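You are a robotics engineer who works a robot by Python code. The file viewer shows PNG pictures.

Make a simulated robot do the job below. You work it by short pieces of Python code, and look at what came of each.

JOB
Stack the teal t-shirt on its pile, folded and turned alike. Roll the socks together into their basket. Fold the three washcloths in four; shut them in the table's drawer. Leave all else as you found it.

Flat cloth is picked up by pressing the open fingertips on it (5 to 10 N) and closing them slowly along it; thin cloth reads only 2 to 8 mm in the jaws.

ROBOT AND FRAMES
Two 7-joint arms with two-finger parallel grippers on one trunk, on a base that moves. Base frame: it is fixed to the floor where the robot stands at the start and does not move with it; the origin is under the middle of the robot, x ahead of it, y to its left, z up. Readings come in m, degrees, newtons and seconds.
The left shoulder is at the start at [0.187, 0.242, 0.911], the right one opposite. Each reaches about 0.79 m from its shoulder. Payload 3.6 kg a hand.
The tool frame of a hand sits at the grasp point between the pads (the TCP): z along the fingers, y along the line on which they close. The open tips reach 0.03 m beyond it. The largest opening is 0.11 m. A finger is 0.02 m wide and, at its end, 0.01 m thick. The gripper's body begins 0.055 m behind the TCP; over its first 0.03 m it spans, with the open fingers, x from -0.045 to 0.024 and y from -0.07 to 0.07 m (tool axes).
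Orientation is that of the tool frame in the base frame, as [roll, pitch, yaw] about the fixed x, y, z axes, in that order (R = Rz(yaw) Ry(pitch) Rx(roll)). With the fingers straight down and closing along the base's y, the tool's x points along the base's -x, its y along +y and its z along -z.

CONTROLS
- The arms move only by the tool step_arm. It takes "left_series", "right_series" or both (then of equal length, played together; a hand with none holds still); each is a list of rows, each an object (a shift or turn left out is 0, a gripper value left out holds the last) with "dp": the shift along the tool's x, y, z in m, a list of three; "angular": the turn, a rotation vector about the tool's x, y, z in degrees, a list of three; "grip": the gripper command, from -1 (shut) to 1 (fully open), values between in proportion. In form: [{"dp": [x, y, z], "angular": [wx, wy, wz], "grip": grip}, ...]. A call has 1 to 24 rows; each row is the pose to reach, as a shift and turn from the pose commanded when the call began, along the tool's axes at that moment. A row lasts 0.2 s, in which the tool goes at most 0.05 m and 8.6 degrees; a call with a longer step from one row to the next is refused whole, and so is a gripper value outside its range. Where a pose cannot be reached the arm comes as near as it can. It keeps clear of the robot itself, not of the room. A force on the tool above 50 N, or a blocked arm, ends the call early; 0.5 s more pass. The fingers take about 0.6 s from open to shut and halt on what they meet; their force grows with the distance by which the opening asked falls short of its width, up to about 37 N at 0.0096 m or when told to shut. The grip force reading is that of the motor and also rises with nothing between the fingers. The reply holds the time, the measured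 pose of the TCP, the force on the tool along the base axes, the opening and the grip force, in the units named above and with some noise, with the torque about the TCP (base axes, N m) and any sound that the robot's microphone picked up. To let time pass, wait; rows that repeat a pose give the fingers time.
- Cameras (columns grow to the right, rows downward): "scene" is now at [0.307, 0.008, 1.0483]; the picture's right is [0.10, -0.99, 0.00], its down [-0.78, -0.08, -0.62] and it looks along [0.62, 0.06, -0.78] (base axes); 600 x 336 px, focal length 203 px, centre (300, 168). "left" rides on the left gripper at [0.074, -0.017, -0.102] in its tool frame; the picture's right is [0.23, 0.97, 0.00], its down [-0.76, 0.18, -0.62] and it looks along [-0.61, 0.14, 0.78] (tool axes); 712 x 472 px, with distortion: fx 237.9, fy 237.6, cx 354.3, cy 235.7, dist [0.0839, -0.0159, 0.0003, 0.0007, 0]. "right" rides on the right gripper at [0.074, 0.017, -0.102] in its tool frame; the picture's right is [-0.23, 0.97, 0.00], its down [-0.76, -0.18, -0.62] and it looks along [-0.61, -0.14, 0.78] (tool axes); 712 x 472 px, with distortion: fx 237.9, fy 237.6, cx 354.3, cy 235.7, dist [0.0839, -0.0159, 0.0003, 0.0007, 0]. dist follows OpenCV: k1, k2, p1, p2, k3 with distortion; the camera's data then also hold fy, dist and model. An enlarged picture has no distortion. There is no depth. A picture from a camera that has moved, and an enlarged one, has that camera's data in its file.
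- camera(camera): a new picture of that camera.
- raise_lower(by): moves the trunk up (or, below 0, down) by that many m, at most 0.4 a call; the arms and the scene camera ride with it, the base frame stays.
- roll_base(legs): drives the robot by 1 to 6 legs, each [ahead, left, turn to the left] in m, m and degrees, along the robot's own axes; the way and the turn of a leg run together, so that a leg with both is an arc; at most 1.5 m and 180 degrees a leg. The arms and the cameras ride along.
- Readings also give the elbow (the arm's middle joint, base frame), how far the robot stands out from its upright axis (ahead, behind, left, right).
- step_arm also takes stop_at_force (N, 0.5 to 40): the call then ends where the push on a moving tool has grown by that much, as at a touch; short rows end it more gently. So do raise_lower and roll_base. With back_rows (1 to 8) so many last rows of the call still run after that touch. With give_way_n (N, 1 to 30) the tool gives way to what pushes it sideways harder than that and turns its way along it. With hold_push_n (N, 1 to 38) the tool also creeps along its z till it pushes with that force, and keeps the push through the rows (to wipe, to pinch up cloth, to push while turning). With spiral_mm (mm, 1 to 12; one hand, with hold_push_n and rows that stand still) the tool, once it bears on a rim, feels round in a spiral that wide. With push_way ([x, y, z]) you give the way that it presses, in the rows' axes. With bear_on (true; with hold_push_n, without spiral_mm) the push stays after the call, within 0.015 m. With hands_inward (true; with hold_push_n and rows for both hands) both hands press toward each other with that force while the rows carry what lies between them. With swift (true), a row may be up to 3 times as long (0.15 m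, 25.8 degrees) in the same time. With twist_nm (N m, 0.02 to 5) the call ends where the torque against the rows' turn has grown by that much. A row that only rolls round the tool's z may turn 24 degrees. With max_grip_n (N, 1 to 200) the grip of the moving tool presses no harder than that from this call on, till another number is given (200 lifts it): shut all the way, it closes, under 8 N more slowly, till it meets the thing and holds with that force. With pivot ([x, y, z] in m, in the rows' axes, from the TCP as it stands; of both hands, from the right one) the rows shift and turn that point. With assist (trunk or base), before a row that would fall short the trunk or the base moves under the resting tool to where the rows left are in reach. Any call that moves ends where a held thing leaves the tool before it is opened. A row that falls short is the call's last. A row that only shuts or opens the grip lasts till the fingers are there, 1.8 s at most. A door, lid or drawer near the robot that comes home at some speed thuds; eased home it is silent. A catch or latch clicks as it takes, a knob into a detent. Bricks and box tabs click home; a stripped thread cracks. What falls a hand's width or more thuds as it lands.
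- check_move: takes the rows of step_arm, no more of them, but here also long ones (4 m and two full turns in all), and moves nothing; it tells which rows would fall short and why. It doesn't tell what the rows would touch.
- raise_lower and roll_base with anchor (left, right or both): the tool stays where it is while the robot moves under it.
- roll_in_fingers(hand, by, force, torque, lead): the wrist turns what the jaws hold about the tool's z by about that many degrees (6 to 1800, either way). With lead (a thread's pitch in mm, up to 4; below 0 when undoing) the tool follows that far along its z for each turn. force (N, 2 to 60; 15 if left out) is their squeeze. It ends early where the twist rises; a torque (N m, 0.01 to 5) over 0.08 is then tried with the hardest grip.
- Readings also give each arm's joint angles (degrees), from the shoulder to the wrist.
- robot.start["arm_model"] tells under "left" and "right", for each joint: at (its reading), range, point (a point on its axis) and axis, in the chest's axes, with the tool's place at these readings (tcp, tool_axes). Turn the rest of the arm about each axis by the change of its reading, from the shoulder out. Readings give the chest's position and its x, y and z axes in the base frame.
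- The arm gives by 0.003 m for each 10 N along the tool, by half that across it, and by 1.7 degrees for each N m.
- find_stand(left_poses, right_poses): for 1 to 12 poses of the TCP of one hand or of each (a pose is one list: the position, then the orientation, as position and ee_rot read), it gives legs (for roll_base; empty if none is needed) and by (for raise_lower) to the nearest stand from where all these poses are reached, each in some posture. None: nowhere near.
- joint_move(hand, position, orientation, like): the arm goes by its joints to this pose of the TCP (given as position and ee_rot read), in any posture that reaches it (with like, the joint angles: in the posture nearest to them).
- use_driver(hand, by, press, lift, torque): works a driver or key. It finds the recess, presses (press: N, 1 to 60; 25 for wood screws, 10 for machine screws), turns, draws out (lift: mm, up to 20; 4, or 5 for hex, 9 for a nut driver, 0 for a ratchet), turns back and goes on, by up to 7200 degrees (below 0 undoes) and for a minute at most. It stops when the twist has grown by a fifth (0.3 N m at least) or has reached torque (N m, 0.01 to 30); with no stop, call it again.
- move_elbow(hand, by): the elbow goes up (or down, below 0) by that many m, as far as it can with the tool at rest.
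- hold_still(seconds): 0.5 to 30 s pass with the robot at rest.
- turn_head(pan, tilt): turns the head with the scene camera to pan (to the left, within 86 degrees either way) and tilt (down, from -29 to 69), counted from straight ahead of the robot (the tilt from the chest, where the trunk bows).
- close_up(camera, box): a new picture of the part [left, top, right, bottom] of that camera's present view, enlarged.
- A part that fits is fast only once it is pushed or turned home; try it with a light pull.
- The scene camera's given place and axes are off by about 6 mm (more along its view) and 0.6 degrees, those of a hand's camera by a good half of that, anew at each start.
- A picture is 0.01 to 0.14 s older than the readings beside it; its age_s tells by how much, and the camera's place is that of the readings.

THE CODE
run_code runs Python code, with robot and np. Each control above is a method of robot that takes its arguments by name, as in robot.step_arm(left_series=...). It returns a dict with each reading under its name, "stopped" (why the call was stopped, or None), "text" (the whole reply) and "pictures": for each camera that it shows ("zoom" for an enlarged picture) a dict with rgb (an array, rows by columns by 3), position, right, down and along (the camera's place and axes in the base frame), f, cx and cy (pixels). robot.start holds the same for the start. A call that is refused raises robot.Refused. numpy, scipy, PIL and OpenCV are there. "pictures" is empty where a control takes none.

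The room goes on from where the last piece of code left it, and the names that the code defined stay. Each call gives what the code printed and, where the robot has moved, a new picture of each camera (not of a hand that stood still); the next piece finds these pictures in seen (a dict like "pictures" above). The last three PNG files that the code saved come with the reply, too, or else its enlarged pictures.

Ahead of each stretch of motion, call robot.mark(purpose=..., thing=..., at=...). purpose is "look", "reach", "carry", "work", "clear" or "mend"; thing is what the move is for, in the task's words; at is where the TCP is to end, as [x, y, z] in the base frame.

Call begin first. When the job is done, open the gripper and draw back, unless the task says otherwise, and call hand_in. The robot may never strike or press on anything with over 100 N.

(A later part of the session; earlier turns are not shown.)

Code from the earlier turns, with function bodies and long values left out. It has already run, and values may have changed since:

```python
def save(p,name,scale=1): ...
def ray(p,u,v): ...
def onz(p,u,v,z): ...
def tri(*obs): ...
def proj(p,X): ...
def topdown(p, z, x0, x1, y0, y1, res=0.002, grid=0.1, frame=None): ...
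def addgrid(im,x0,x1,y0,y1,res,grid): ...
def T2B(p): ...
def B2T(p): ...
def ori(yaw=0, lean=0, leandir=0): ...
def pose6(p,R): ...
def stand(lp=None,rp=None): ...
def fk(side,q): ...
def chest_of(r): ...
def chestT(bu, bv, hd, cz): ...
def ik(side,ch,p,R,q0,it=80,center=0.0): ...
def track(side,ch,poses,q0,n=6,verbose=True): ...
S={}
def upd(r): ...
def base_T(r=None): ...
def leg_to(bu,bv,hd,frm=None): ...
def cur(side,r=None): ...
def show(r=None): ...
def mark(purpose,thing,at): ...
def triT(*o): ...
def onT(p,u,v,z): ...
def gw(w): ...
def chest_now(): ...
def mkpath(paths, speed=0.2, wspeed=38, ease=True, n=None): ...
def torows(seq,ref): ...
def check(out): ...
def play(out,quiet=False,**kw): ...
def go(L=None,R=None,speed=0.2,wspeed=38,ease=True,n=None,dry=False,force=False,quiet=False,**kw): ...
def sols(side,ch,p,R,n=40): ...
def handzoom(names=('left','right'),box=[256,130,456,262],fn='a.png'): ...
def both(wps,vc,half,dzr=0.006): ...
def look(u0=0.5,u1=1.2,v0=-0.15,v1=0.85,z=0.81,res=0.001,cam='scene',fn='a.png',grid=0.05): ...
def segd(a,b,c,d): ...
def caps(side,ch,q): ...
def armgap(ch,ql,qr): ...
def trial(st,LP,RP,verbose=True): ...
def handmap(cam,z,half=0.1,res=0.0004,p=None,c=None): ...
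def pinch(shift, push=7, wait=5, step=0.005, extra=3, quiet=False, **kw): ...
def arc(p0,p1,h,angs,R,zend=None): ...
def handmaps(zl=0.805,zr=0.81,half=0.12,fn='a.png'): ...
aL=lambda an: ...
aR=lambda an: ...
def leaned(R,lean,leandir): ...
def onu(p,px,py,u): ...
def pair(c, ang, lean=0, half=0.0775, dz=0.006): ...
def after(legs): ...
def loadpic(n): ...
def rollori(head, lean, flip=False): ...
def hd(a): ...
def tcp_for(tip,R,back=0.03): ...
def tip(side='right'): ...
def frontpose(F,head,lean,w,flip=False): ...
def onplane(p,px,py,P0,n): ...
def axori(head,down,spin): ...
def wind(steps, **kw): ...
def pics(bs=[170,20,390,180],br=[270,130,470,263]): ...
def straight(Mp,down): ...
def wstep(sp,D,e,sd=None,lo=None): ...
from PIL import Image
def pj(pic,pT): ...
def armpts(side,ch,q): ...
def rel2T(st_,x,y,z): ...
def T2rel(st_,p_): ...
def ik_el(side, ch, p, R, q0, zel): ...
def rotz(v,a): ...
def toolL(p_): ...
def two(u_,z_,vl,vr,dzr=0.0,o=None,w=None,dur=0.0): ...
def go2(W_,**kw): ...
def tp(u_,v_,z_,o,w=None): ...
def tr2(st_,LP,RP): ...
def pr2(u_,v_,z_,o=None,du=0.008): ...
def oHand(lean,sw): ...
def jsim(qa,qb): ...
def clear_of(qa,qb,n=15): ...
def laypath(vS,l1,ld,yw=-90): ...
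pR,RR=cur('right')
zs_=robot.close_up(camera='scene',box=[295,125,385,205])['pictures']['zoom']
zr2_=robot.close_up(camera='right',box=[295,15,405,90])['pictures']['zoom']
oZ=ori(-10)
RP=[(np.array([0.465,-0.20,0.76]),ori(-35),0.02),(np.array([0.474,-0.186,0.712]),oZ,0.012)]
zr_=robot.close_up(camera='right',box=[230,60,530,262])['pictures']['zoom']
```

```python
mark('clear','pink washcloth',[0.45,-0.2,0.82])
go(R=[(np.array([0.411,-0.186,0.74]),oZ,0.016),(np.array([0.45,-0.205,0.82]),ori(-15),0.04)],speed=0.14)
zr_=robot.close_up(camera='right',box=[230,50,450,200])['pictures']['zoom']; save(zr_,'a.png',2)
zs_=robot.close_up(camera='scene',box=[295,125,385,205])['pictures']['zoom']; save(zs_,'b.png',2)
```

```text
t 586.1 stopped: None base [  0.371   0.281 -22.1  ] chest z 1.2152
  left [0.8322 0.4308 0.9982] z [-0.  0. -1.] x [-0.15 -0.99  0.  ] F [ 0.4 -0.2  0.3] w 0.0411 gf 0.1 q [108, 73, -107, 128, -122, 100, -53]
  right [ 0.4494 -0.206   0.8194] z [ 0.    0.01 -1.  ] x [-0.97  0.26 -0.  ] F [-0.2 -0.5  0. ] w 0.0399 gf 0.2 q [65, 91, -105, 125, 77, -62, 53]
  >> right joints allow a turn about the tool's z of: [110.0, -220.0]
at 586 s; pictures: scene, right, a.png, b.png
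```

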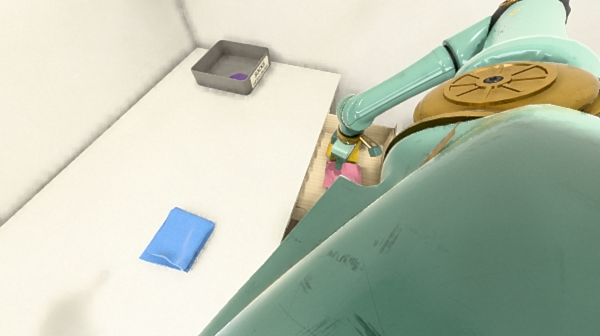

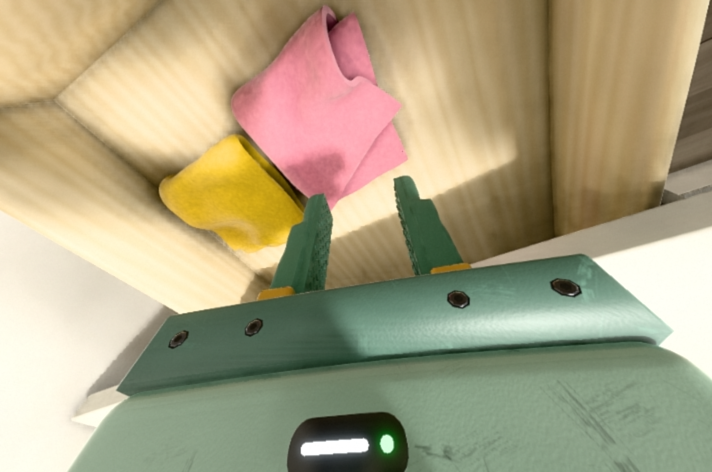

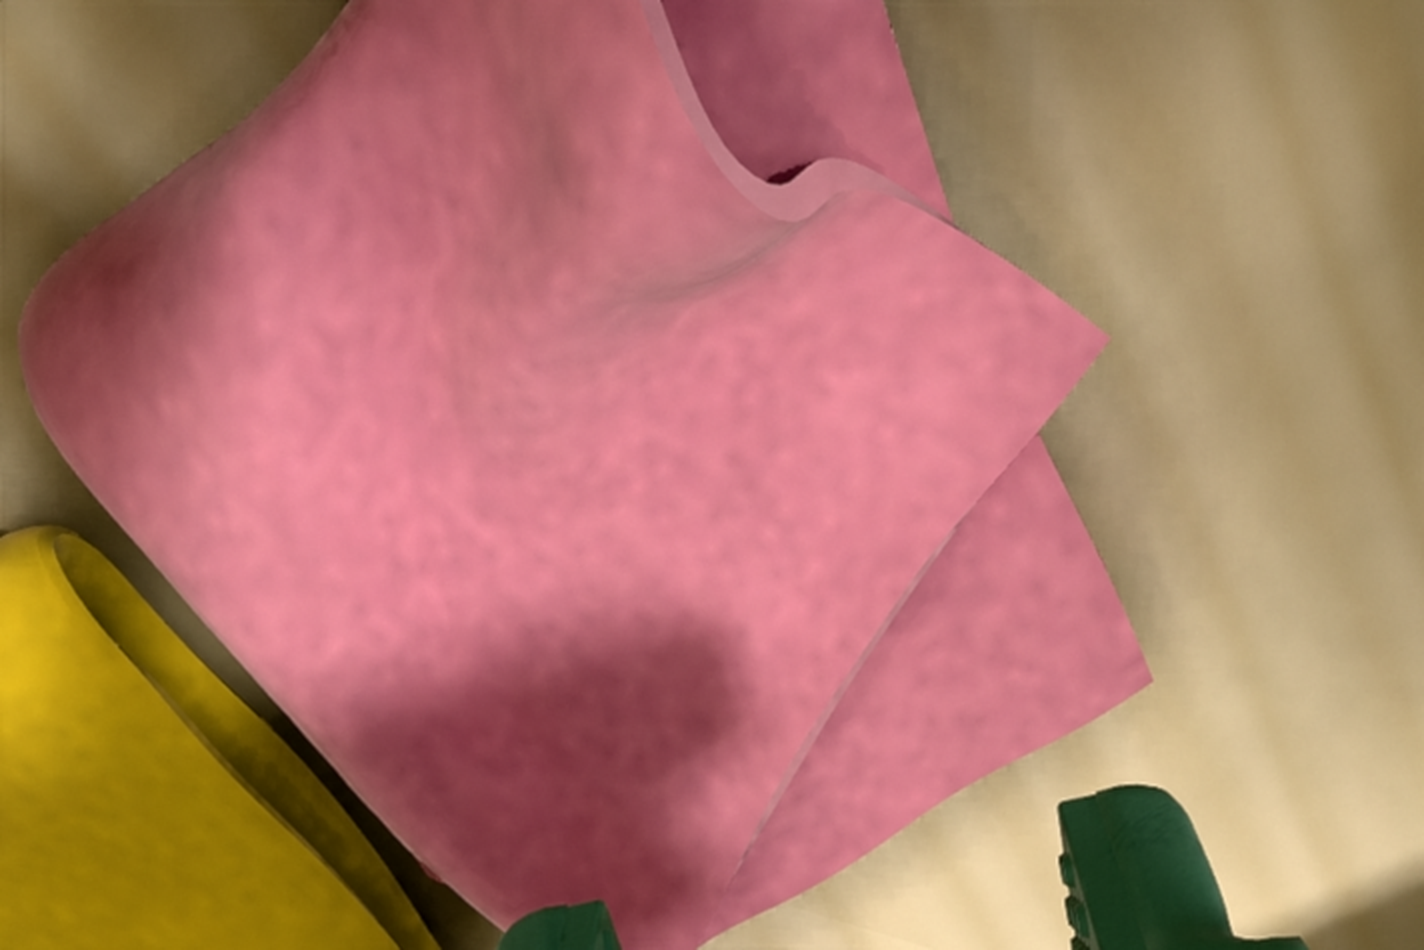

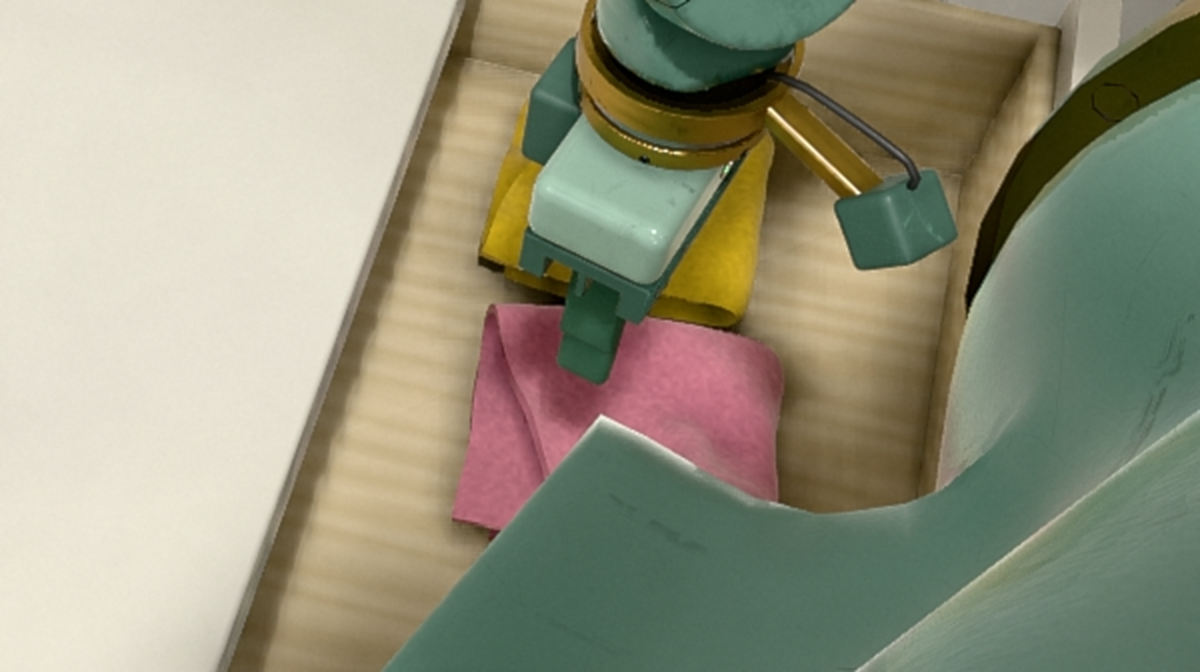

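```python
im=handmap('right',0.670,half=0.11,res=0.0003,c=np.array([0.44,-0.22,0.67]))
(Image.fromarray(im) if isinstance(im,np.ndarray) else im).save('a.png')
zr_=robot.close_up(camera='right',box=[260,0,440,130])['pictures']['zoom']; save(zr_,'b.png',2)
```

```text
at 586 s; pictures: a.png, b.png
```

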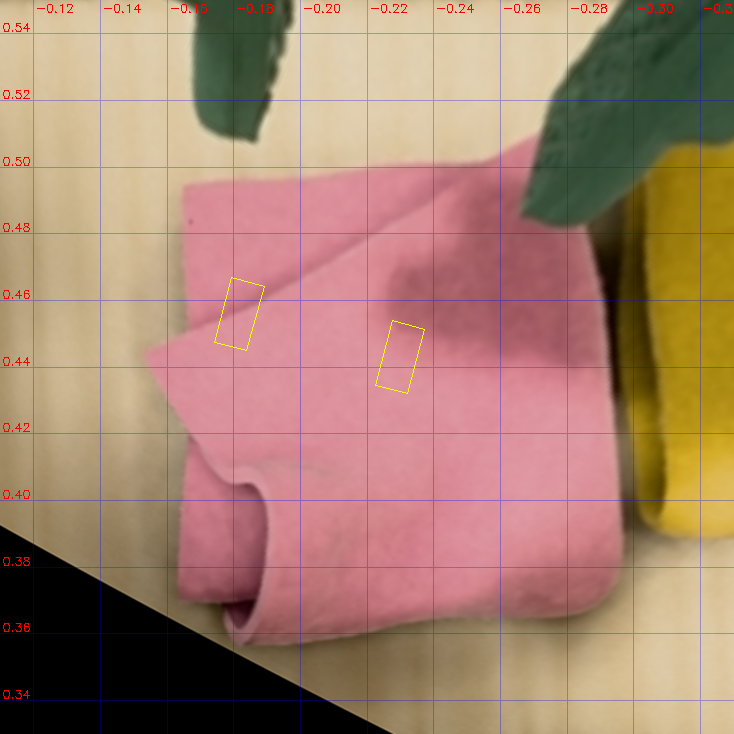

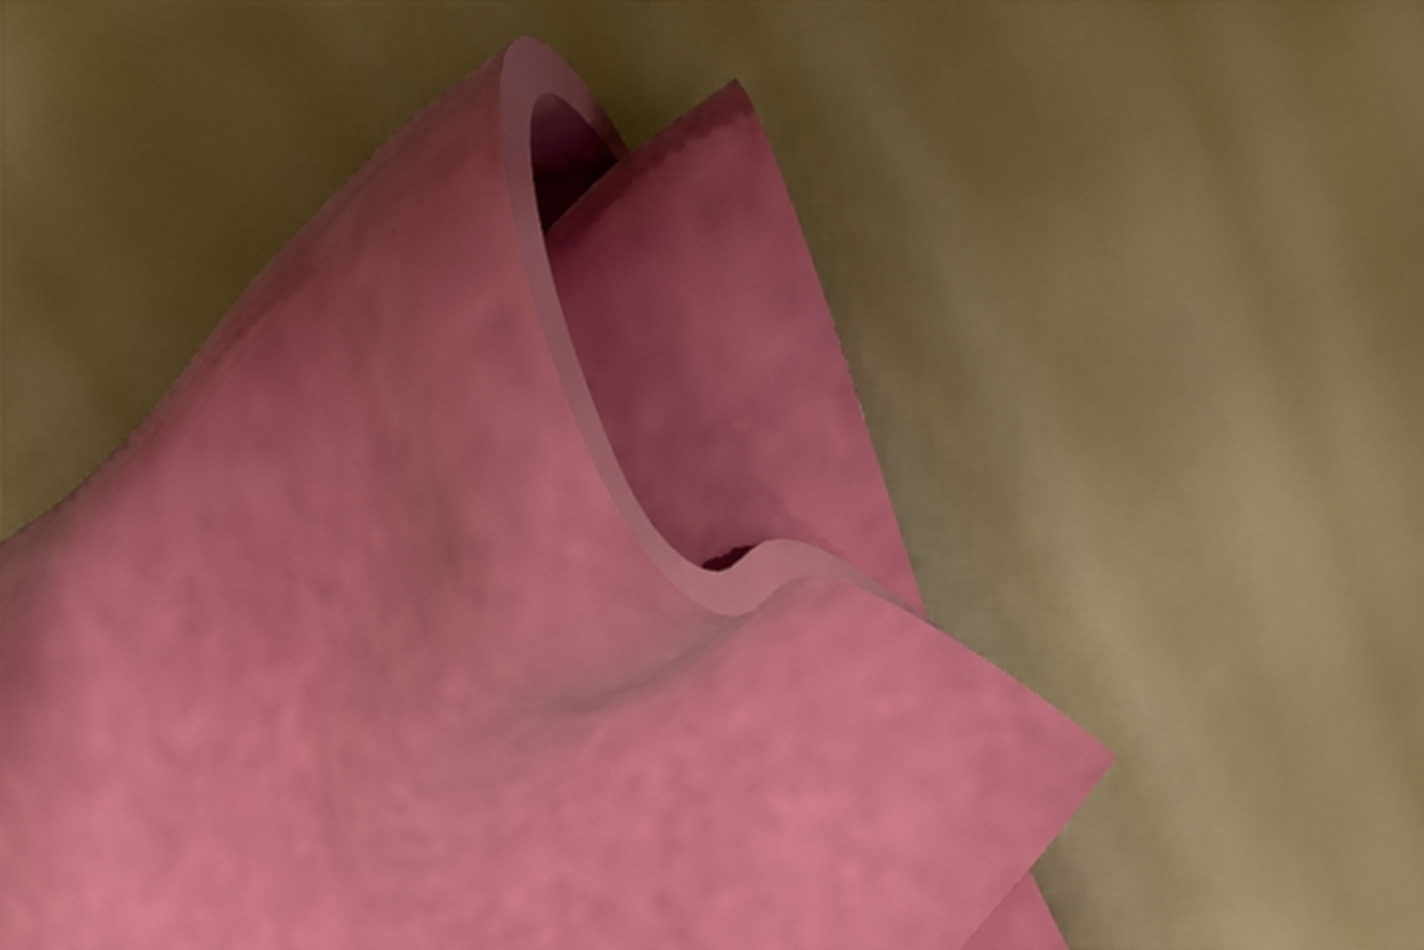

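```python
oZ=ori(-12)
mark('mend','pink washcloth',[0.48,-0.198,0.699])
go(R=[(np.array([0.438,-0.19,0.76]),oZ,0.01),(np.array([0.435,-0.186,0.708]),oZ,0.004)],speed=0.12,quiet=True)
go(R=[(np.array([0.435,-0.186,0.694]),oZ,0.004)],n=7,stop_at_force=1.5)
zr_=robot.close_up(camera='right',box=[230,60,530,262])['pictures']['zoom']; save(zr_,'a.png',1)
```

```text
t 590.0 stopped: None base [  0.371   0.281 -22.1  ] chest z 1.2147
  left [0.8322 0.4309 0.9982] z [-0.  0. -1.] x [-0.15 -0.99  0.  ] F [ 0.3 -0.   0.3] w 0.0411 gf 0.1 q [108, 73, -107, 128, -122, 100, -53]
  right [ 0.4355 -0.1858  0.6947] z [-0. -0. -1.] x [-0.98  0.21  0.  ] F [-0.7 -0.5  1.1] w 0.0037 gf 0.2 q [55, 73, -114, 107, 54, -44, 62]
  >> right joints allow a turn about the tool's z of: [110.0, -250.0]
at 590 s; pictures: scene, right, a.png
```

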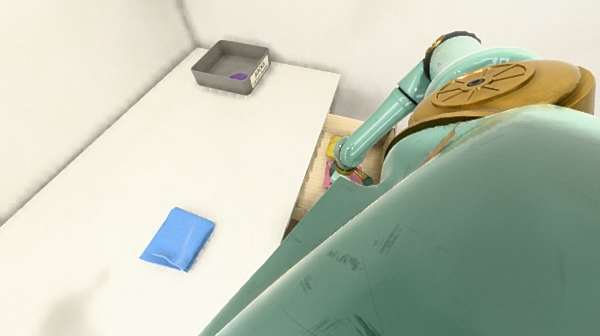

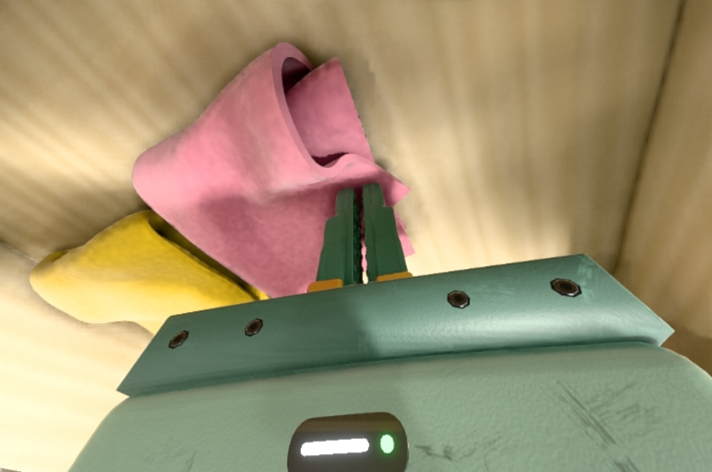

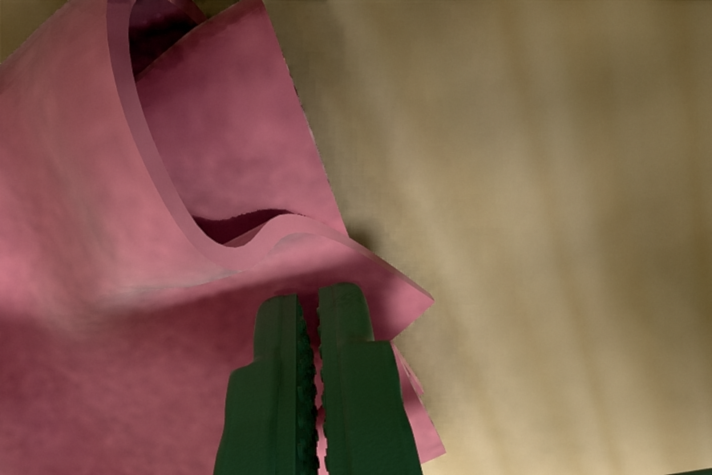

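```python
go(R=[(np.array([0.458,-0.192,0.6955]),oZ,0.004)],n=5)
zr_=robot.close_up(camera='right',box=[200,10,500,262])['pictures']['zoom']; save(zr_,'a.png',1)
print(onT(seen['right'],335,57,0.668))
```

```text
t 591.3 stopped: None base [  0.371   0.281 -22.1  ] chest z 1.2147
  left [0.8321 0.4309 0.9982] z [-0.  0. -1.] x [-0.15 -0.99  0.  ] F [ 0.3 -0.   0.2] w 0.0411 gf 0.0 q [108, 73, -107, 128, -122, 100, -53]
  right [ 0.4578 -0.192   0.695 ] z [-0. -0. -1.] x [-0.98  0.21  0.  ] F [-1.  -0.7  1.2] w 0.0037 gf 0.0 q [57, 71, -113, 105, 59, -45, 59]
  >> right joints allow a turn about the tool's z of: [120.0, -240.0]
[ 0.3688 -0.164   0.668 ]
at 592 s; pictures: scene, right, a.png
```

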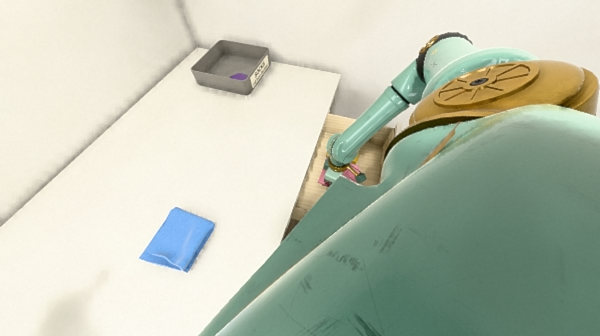

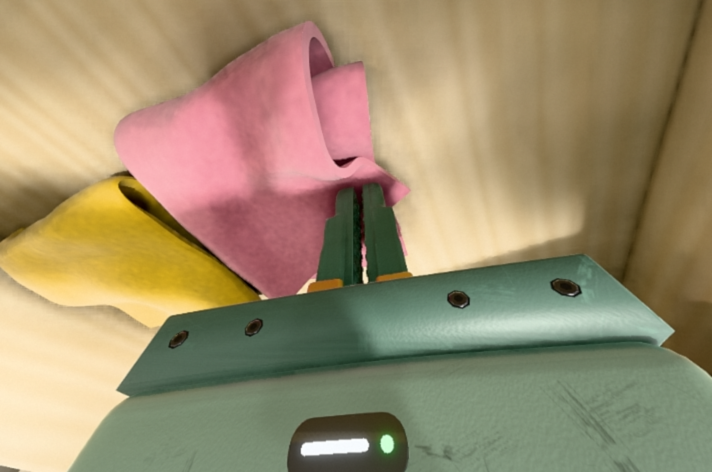

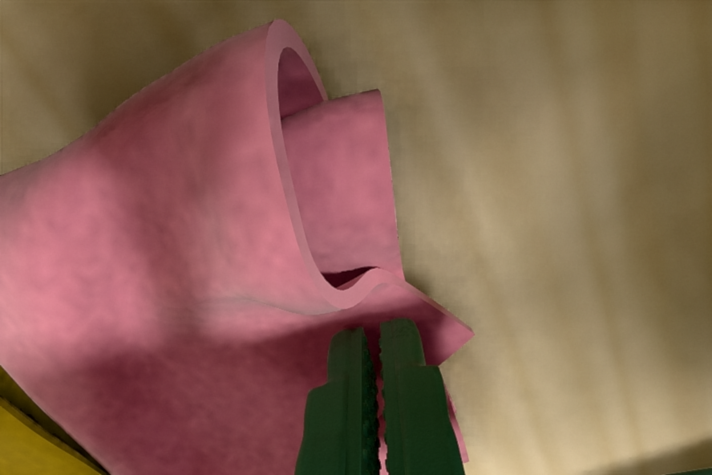

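```python
mark('mend','pink washcloth',[0.43,-0.18,0.76])
go(R=[(np.array([0.457,-0.192,0.725]),ori(-20),0.01),(np.array([0.435,-0.185,0.76]),ori(-85),0.04)],speed=0.12,wspeed=40)
im=handmap('right',0.668,half=0.10,res=0.00025,c=np.array([0.44,-0.22,0.668]))
(Image.fromarray(im) if isinstance(im,np.ndarray) else im).save('a.png')
zr_=robot.close_up(camera='right',box=[230,70,520,290])['pictures']['zoom']; save(zr_,'b.png',2)
```

```text
t 594.2 stopped: None base [  0.371   0.281 -22.1  ] chest z 1.2147
  left [0.8322 0.4309 0.9982] z [-0.  0. -1.] x [-0.15 -0.99  0.  ] F [0.4 0.  0.1] w 0.0411 gf 0.1 q [108, 73, -107, 128, -122, 100, -53]
  right [ 0.4349 -0.1854  0.7597] z [ 0.  0. -1.] x [-0.08  1.    0.  ] F [-0.2 -0.4  0.2] w 0.0388 gf 0.1 q [54, 84, -104, 120, 62, -53, 131]
  >> right joints allow a turn about the tool's z of: [40.0, -300.0]
at 594 s; pictures: scene, right, a.png, b.png
```

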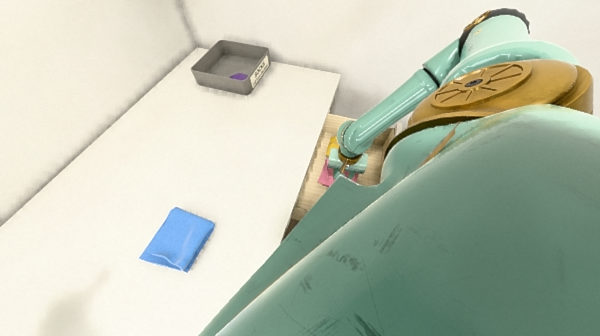

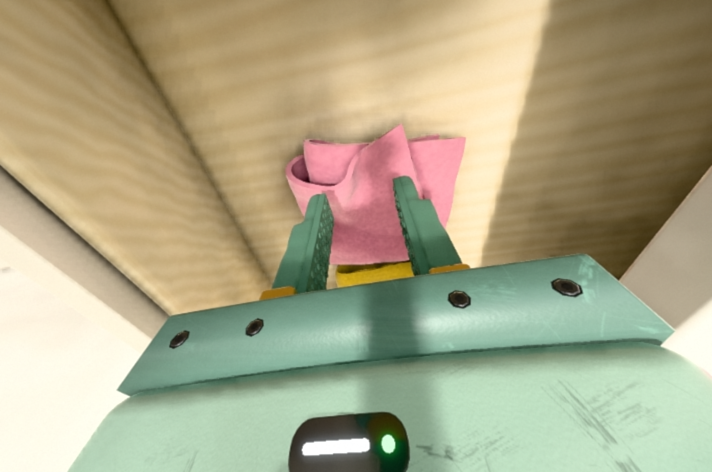

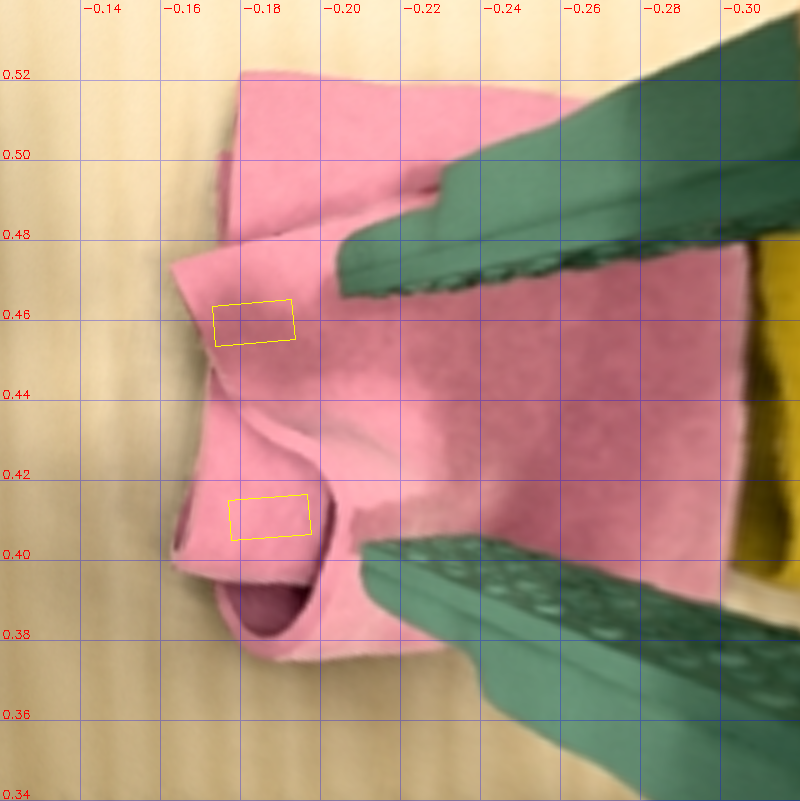

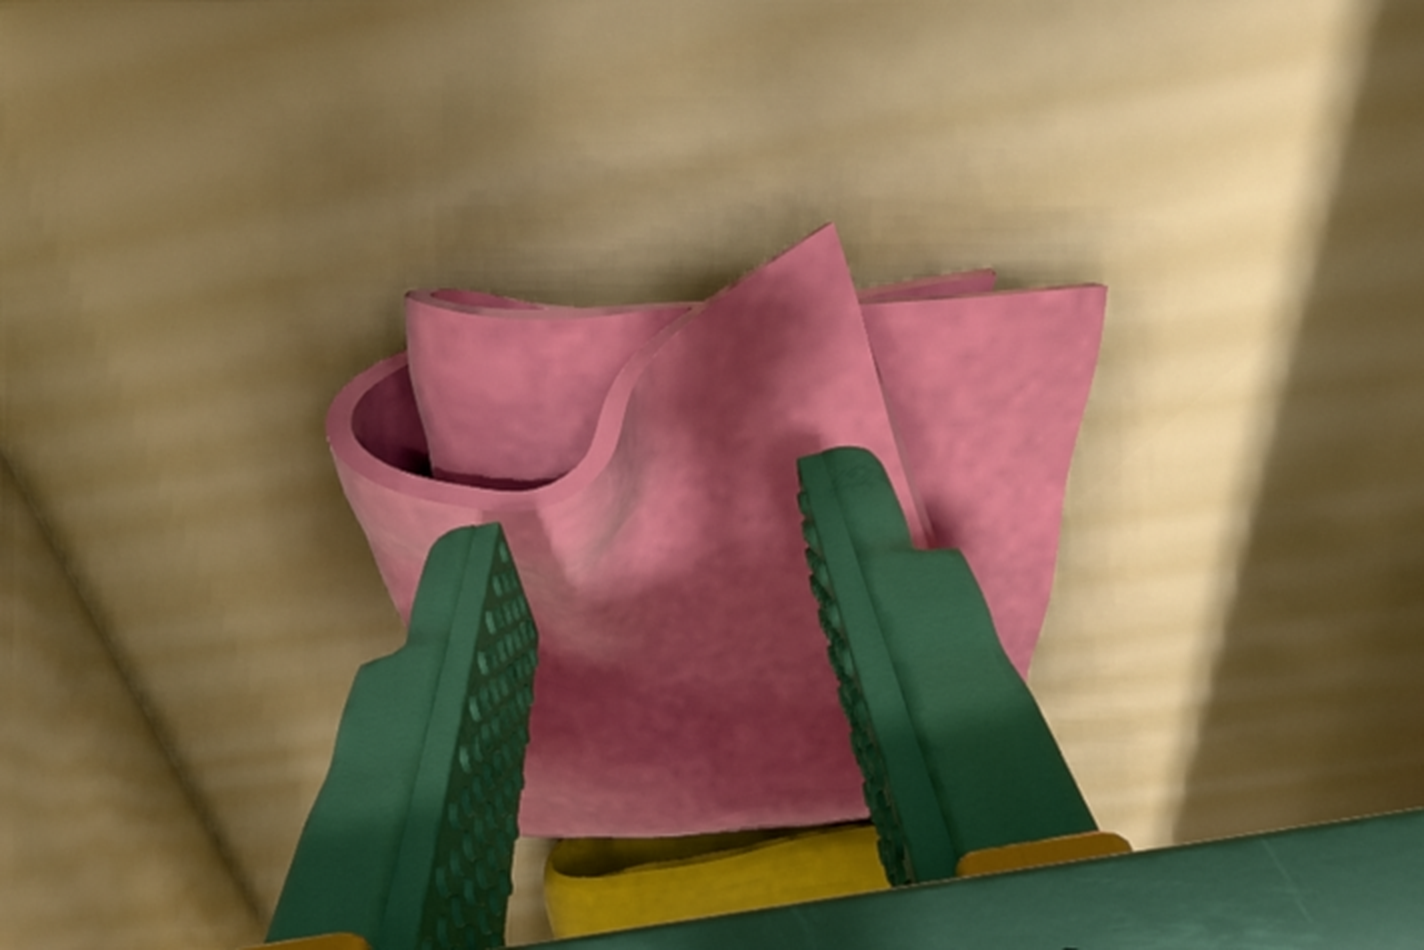

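```python
show()
import inspect
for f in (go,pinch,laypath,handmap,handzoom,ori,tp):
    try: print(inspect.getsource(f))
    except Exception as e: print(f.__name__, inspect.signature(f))
im=handmap('right',0.668,half=0.13,res=0.0004,c=(0.45,-0.2))
print(type(im))
```

```text
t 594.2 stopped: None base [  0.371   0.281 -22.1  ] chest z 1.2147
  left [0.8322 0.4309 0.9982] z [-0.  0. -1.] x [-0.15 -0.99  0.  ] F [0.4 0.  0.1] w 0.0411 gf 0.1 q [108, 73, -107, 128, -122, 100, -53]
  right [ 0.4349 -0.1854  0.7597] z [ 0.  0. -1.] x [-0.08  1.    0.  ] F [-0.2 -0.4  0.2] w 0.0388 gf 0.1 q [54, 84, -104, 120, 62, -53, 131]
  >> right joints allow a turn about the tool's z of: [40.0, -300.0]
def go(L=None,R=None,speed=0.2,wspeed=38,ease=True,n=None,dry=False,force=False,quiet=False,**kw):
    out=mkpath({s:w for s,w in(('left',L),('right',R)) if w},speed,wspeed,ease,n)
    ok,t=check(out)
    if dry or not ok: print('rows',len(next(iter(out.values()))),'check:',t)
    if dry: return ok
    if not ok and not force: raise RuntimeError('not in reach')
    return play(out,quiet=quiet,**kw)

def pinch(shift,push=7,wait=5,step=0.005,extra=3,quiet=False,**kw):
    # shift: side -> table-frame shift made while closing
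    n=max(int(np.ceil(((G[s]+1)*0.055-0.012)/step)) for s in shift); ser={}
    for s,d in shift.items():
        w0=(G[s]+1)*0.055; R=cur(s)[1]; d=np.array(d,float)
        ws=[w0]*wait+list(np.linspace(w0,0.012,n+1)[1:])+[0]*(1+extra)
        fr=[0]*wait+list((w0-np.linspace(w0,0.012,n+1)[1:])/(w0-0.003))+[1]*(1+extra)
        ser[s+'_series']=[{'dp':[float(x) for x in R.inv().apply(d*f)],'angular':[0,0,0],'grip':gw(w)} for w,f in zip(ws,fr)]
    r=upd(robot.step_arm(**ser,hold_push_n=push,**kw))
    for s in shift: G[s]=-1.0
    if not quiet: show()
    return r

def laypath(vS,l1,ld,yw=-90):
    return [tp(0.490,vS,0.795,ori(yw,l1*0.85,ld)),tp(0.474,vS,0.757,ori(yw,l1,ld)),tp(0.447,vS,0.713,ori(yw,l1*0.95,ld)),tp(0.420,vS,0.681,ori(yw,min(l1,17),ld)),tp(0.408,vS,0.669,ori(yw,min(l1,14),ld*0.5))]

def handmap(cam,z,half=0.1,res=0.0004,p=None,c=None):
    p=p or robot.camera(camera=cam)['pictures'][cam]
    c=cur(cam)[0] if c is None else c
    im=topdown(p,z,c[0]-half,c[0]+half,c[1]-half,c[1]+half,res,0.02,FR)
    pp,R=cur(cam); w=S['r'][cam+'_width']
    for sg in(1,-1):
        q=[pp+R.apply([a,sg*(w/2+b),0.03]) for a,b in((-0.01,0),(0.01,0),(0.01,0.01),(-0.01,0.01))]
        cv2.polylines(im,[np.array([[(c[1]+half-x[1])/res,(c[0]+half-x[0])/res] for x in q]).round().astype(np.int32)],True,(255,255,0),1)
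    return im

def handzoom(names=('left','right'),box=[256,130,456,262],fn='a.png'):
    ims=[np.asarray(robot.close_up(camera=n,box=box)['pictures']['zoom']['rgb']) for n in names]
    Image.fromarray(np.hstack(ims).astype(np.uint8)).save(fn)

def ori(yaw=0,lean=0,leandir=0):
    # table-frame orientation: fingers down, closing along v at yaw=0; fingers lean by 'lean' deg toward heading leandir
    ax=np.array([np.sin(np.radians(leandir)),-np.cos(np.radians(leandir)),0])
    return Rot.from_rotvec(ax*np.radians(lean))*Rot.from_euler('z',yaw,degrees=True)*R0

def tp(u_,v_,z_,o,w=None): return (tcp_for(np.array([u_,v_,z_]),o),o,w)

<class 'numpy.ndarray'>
at 594 s; pictures: none, as the robot has not moved
```

```python
Image.fromarray(im).save('a.png')
p=robot.camera(camera='right')['pictures']['right']
save(p,'b.png',2)
handzoom(('right',),[206,90,526,320],'c.png')
```

```text
at 594 s; pictures: a.png, b.png, c.png
```

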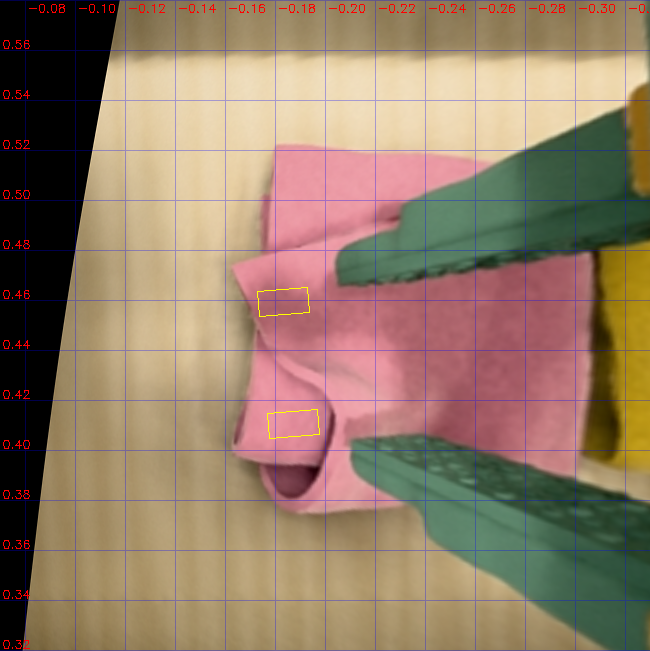

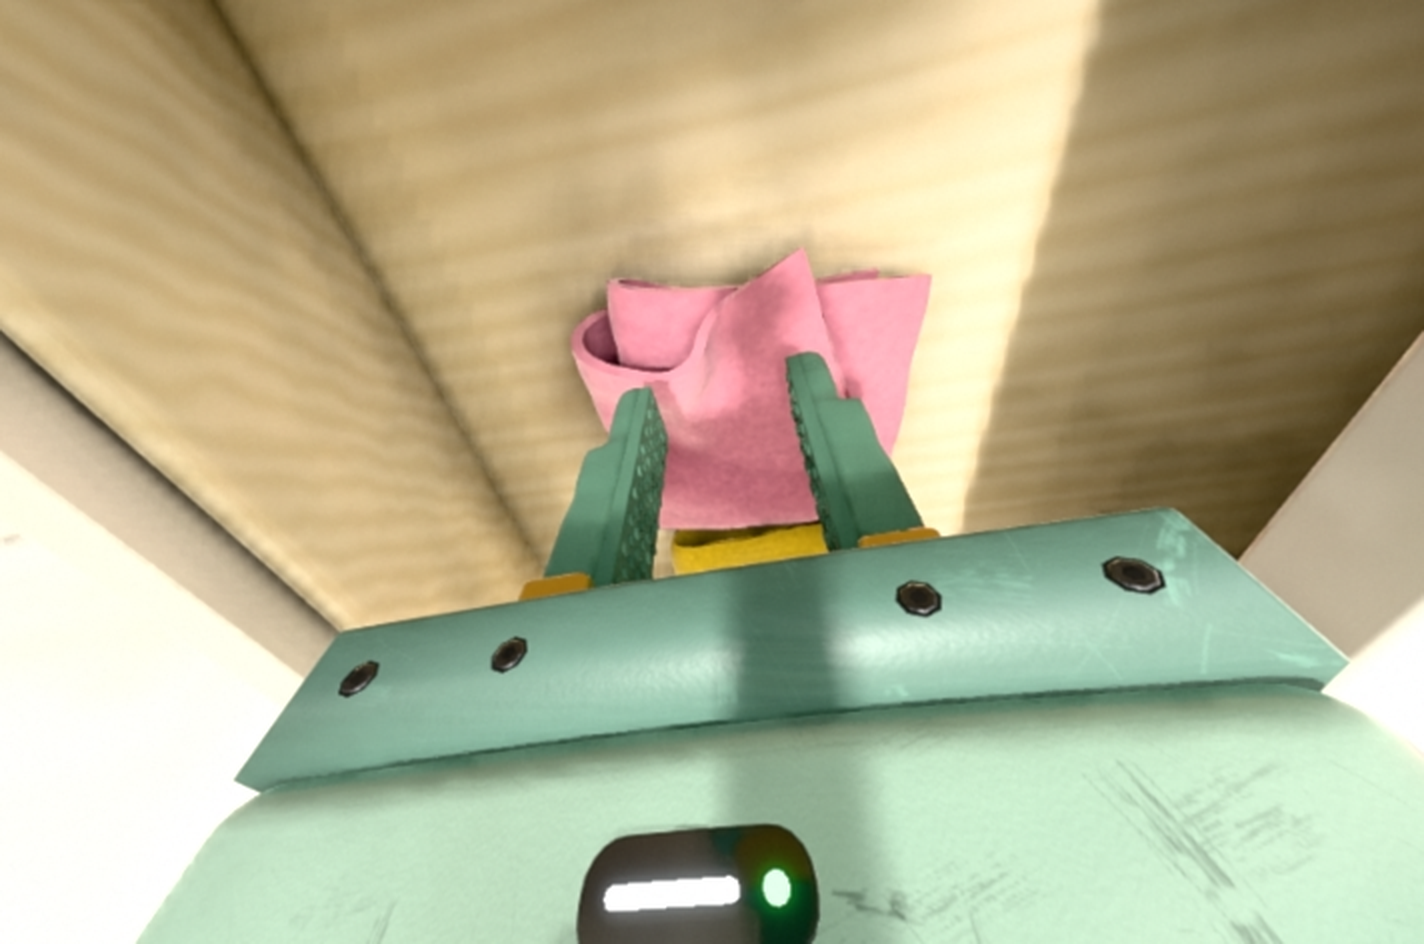

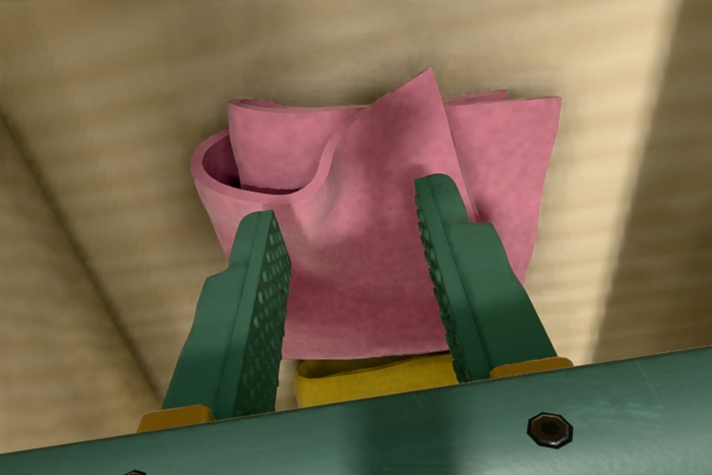

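```python
mark('mend','pink washcloth',(0.435,-0.179,0.694))
oM=ori(-101)
go(R=[((0.436,-0.177,0.725),ori(-98),None),((0.435,-0.1785,0.704),oM,None),((0.435,-0.179,0.694),oM,None)],speed=0.06)
im=handmap('right',0.664,half=0.10,res=0.0003,c=(0.45,-0.2))
Image.fromarray(im).save('a.png')
handzoom(('right',),[206,90,526,320],'c.png')
```

```text
t 596.0 stopped: None base [  0.371   0.281 -22.1  ] chest z 1.2146
  left [0.8321 0.4309 0.9983] z [ 0. -0. -1.] x [-0.15 -0.99 -0.  ] F [ 0.4 -0.1  0.1] w 0.0411 gf 0.0 q [108, 73, -107, 128, -122, 100, -53]
  right [ 0.4351 -0.179   0.6941] z [-0.  0. -1.] x [0.18 0.98 0.  ] F [-0.3 -0.5  1.1] w 0.0388 gf 0.0 q [50, 73, -109, 108, 54, -46, 151]
  >> right joints allow a turn about the tool's z of: [20.0, -340.0]
at 596 s; pictures: scene, right, a.png, c.png
```

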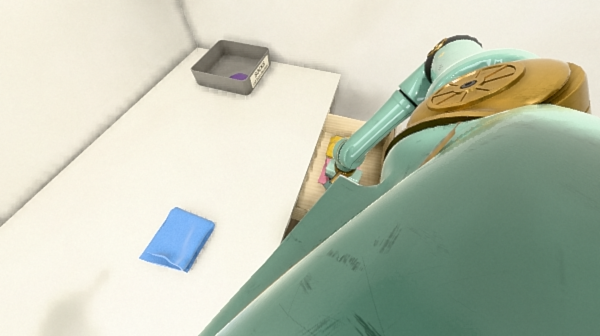

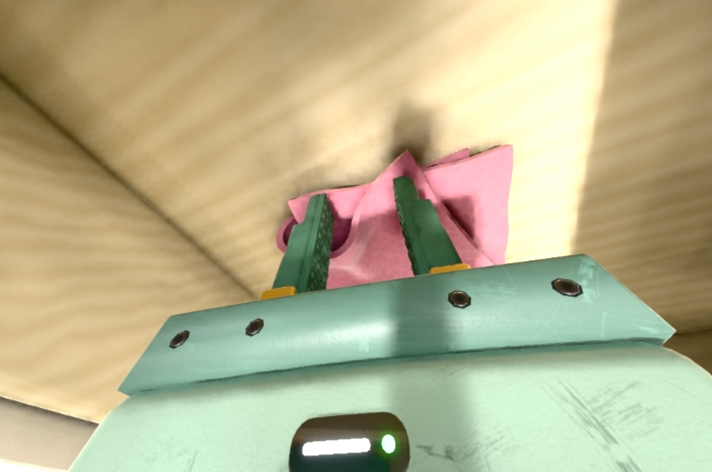

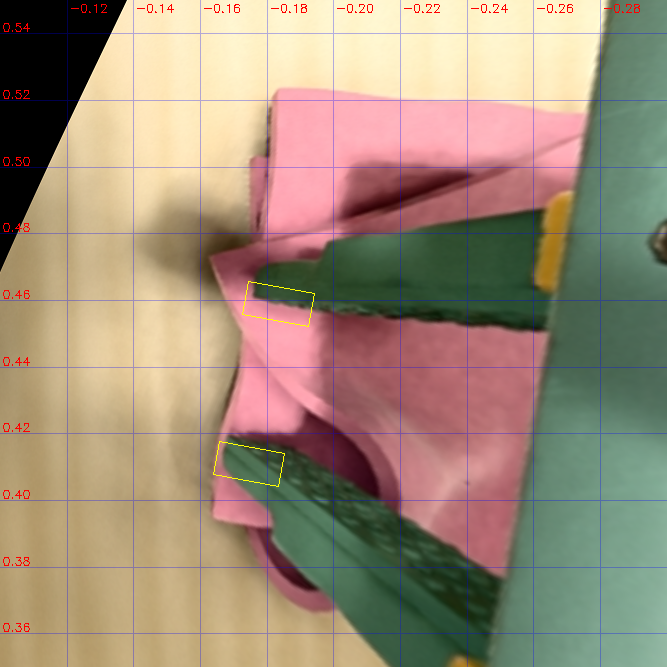

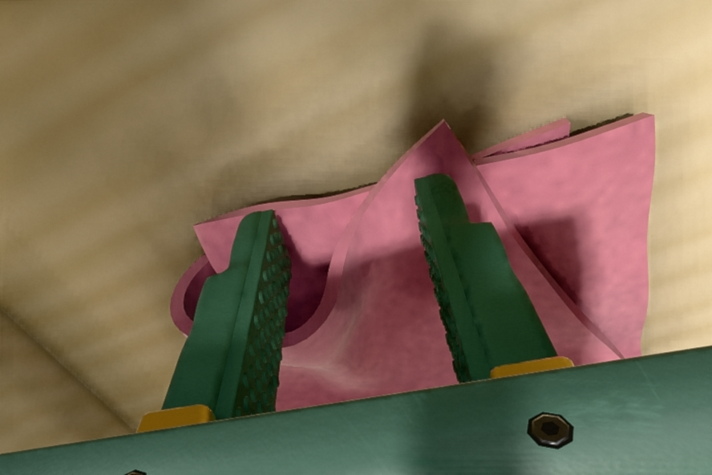

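```python
t0=np.array([0.435,-0.179,0.6625])
o1=ori(-101,3,-11)
go(R=[tp(*t0,o1,None)],n=2)
print(S['r'].get('right_force'))
handzoom(('right',),[206,90,526,320],'c.png')
```

```text
t 597.2 stopped: None base [  0.371   0.281 -22.1  ] chest z 1.2146
  left [0.8322 0.4309 0.9982] z [-0.  0. -1.] x [-0.15 -0.99  0.  ] F [ 0.5 -0.2  0.3] w 0.0411 gf 0.0 q [108, 73, -107, 128, -122, 100, -53]
  right [ 0.4329 -0.1792  0.6931] z [ 0.05 -0.01 -1.  ] x [0.19 0.98 0.  ] F [ 0.1 -0.4  1. ] w 0.0389 gf 0.1 q [47, 74, -108, 109, 46, -42, 155]
  >> right joints allow a turn about the tool's z of: [20.0, -340.0]
[0.2, -0.3, 1.0]
at 597 s; pictures: scene, right, c.png
```

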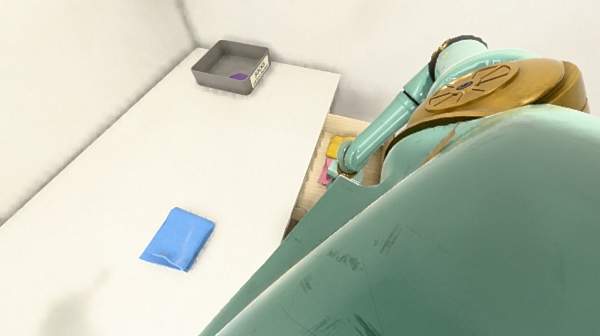

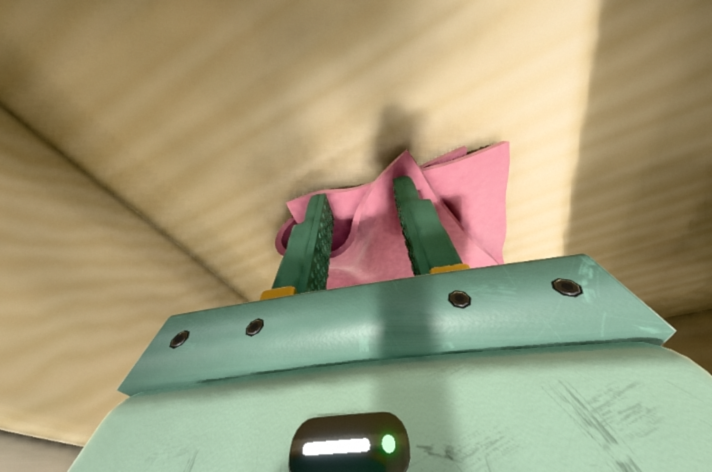

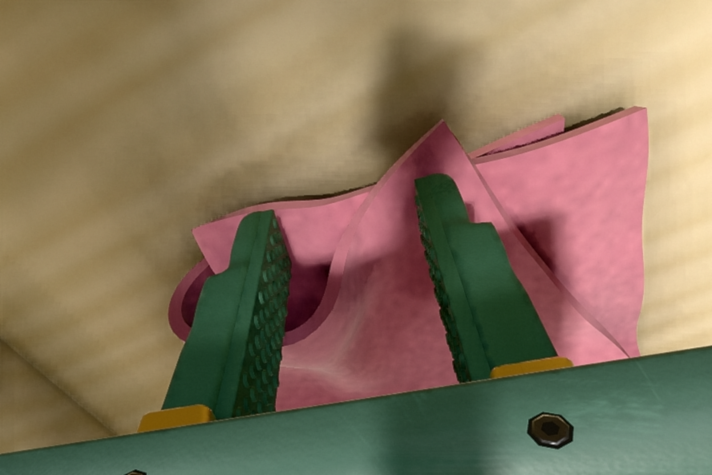

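```python
d=hd(-11)
a=t0+np.array([0,0,-0.0015]); b=a+d*0.009
go(R=[tp(*a,o1,0.039),tp(*(a+d*0.0045),ori(-101,2.8,-11),0.050),tp(*b,ori(-101,2.5,-11),0.061)],n=7,ease=False)
im=handmap('right',0.664,half=0.10,res=0.0003,c=(0.45,-0.2))
Image.fromarray(im).save('a.png')
handzoom(('right',),[206,90,526,320],'c.png')
```

```text
t 598.9 stopped: None base [  0.371   0.281 -22.1  ] chest z 1.2146
  left [0.8321 0.4309 0.9982] z [-0.  0. -1.] x [-0.15 -0.99  0.  ] F [ 0.5 -0.2  0.3] w 0.0411 gf 0.0 q [108, 73, -107, 128, -122, 100, -53]
  right [ 0.4425 -0.1798  0.6914] z [ 0.04 -0.01 -1.  ] x [ 0.19  0.98 -0.01] F [-1.1 -0.4  1.8] w 0.061 gf 0.1 q [48, 73, -107, 108, 49, -44, 154]
  >> right joints allow a turn about the tool's z of: [20.0, -340.0]
at 599 s; pictures: scene, right, a.png, c.png
```

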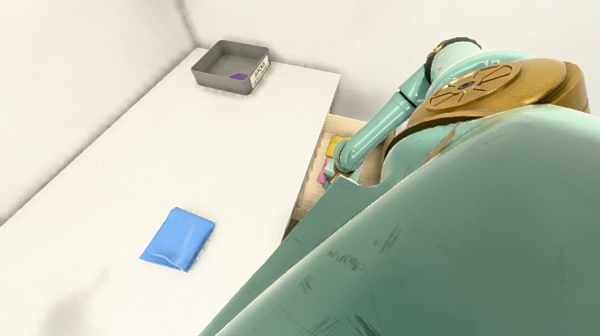

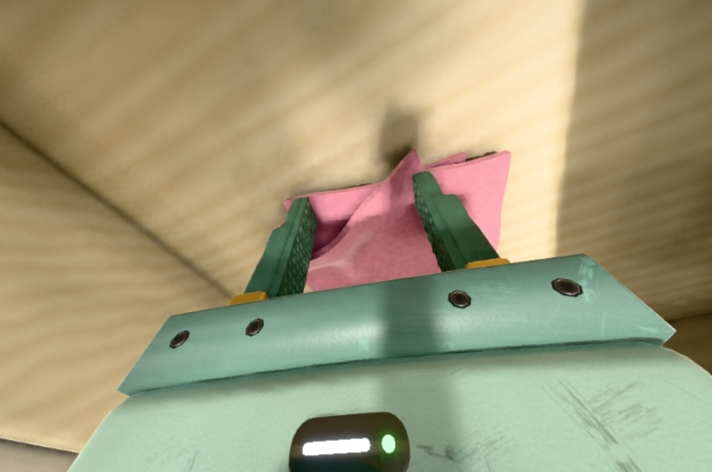

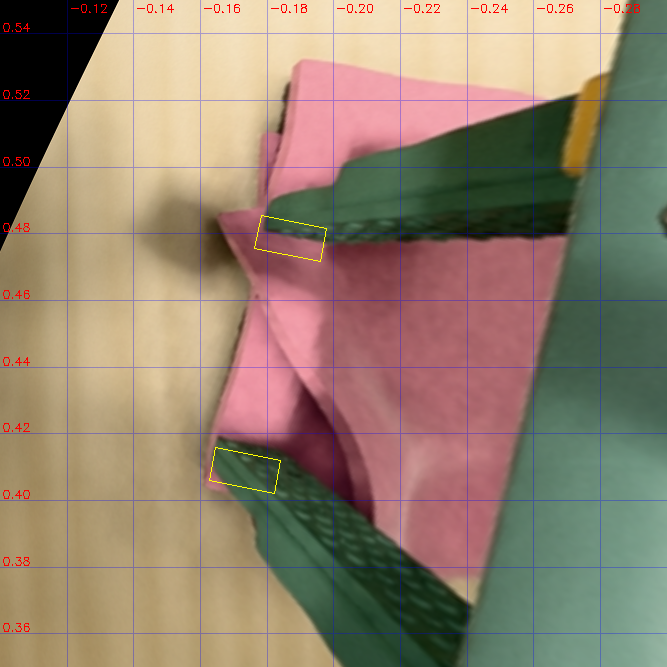

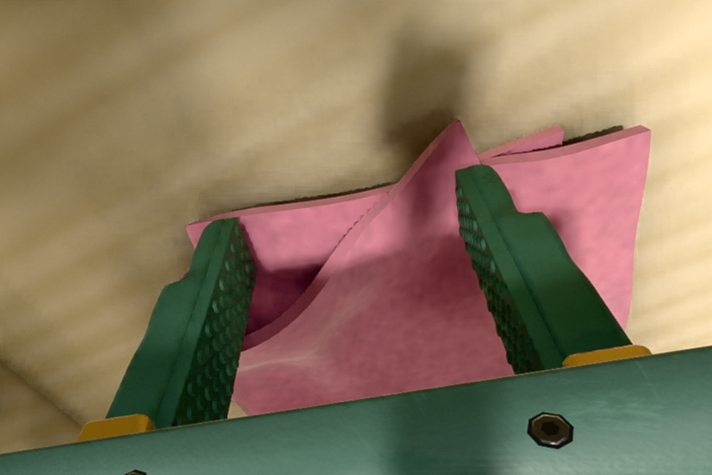

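```python
oS=ori(-92)
mark('mend','pink washcloth',(0.403,-0.205,0.735))
go(R=[tp(0.443,-0.179,0.685,ori(-100,2,-11),0.061),tp(0.432,-0.183,0.712,ori(-97),0.045),tp(0.410,-0.198,0.716,oS,0.012),tp(0.402,-0.204,0.706,oS,0.0)],speed=0.07)
im=handmap('right',0.668,half=0.11,res=0.0003,c=(0.45,-0.21))
Image.fromarray(im).save('a.png')
handzoom(('right',),[206,90,526,320],'c.png')
```

```text
t 600.9 stopped: None base [  0.371   0.281 -22.1  ] chest z 1.2146
  left [0.8321 0.4308 0.9983] z [-0.  0. -1.] x [-0.15 -0.99  0.  ] F [ 0.5 -0.   0.3] w 0.0411 gf 0.0 q [108, 73, -107, 128, -122, 100, -53]
  right [ 0.4021 -0.2049  0.7355] z [ 0.  0. -1.] x [0.03 1.   0.  ] F [-0.  -0.5  0.4] w 0.0 gf 29.0 q [51, 85, -108, 114, 58, -44, 133]
  >> right joints allow a turn about the tool's z of: [40.0, -310.0]
at 601 s; pictures: scene, right, a.png, c.png
```

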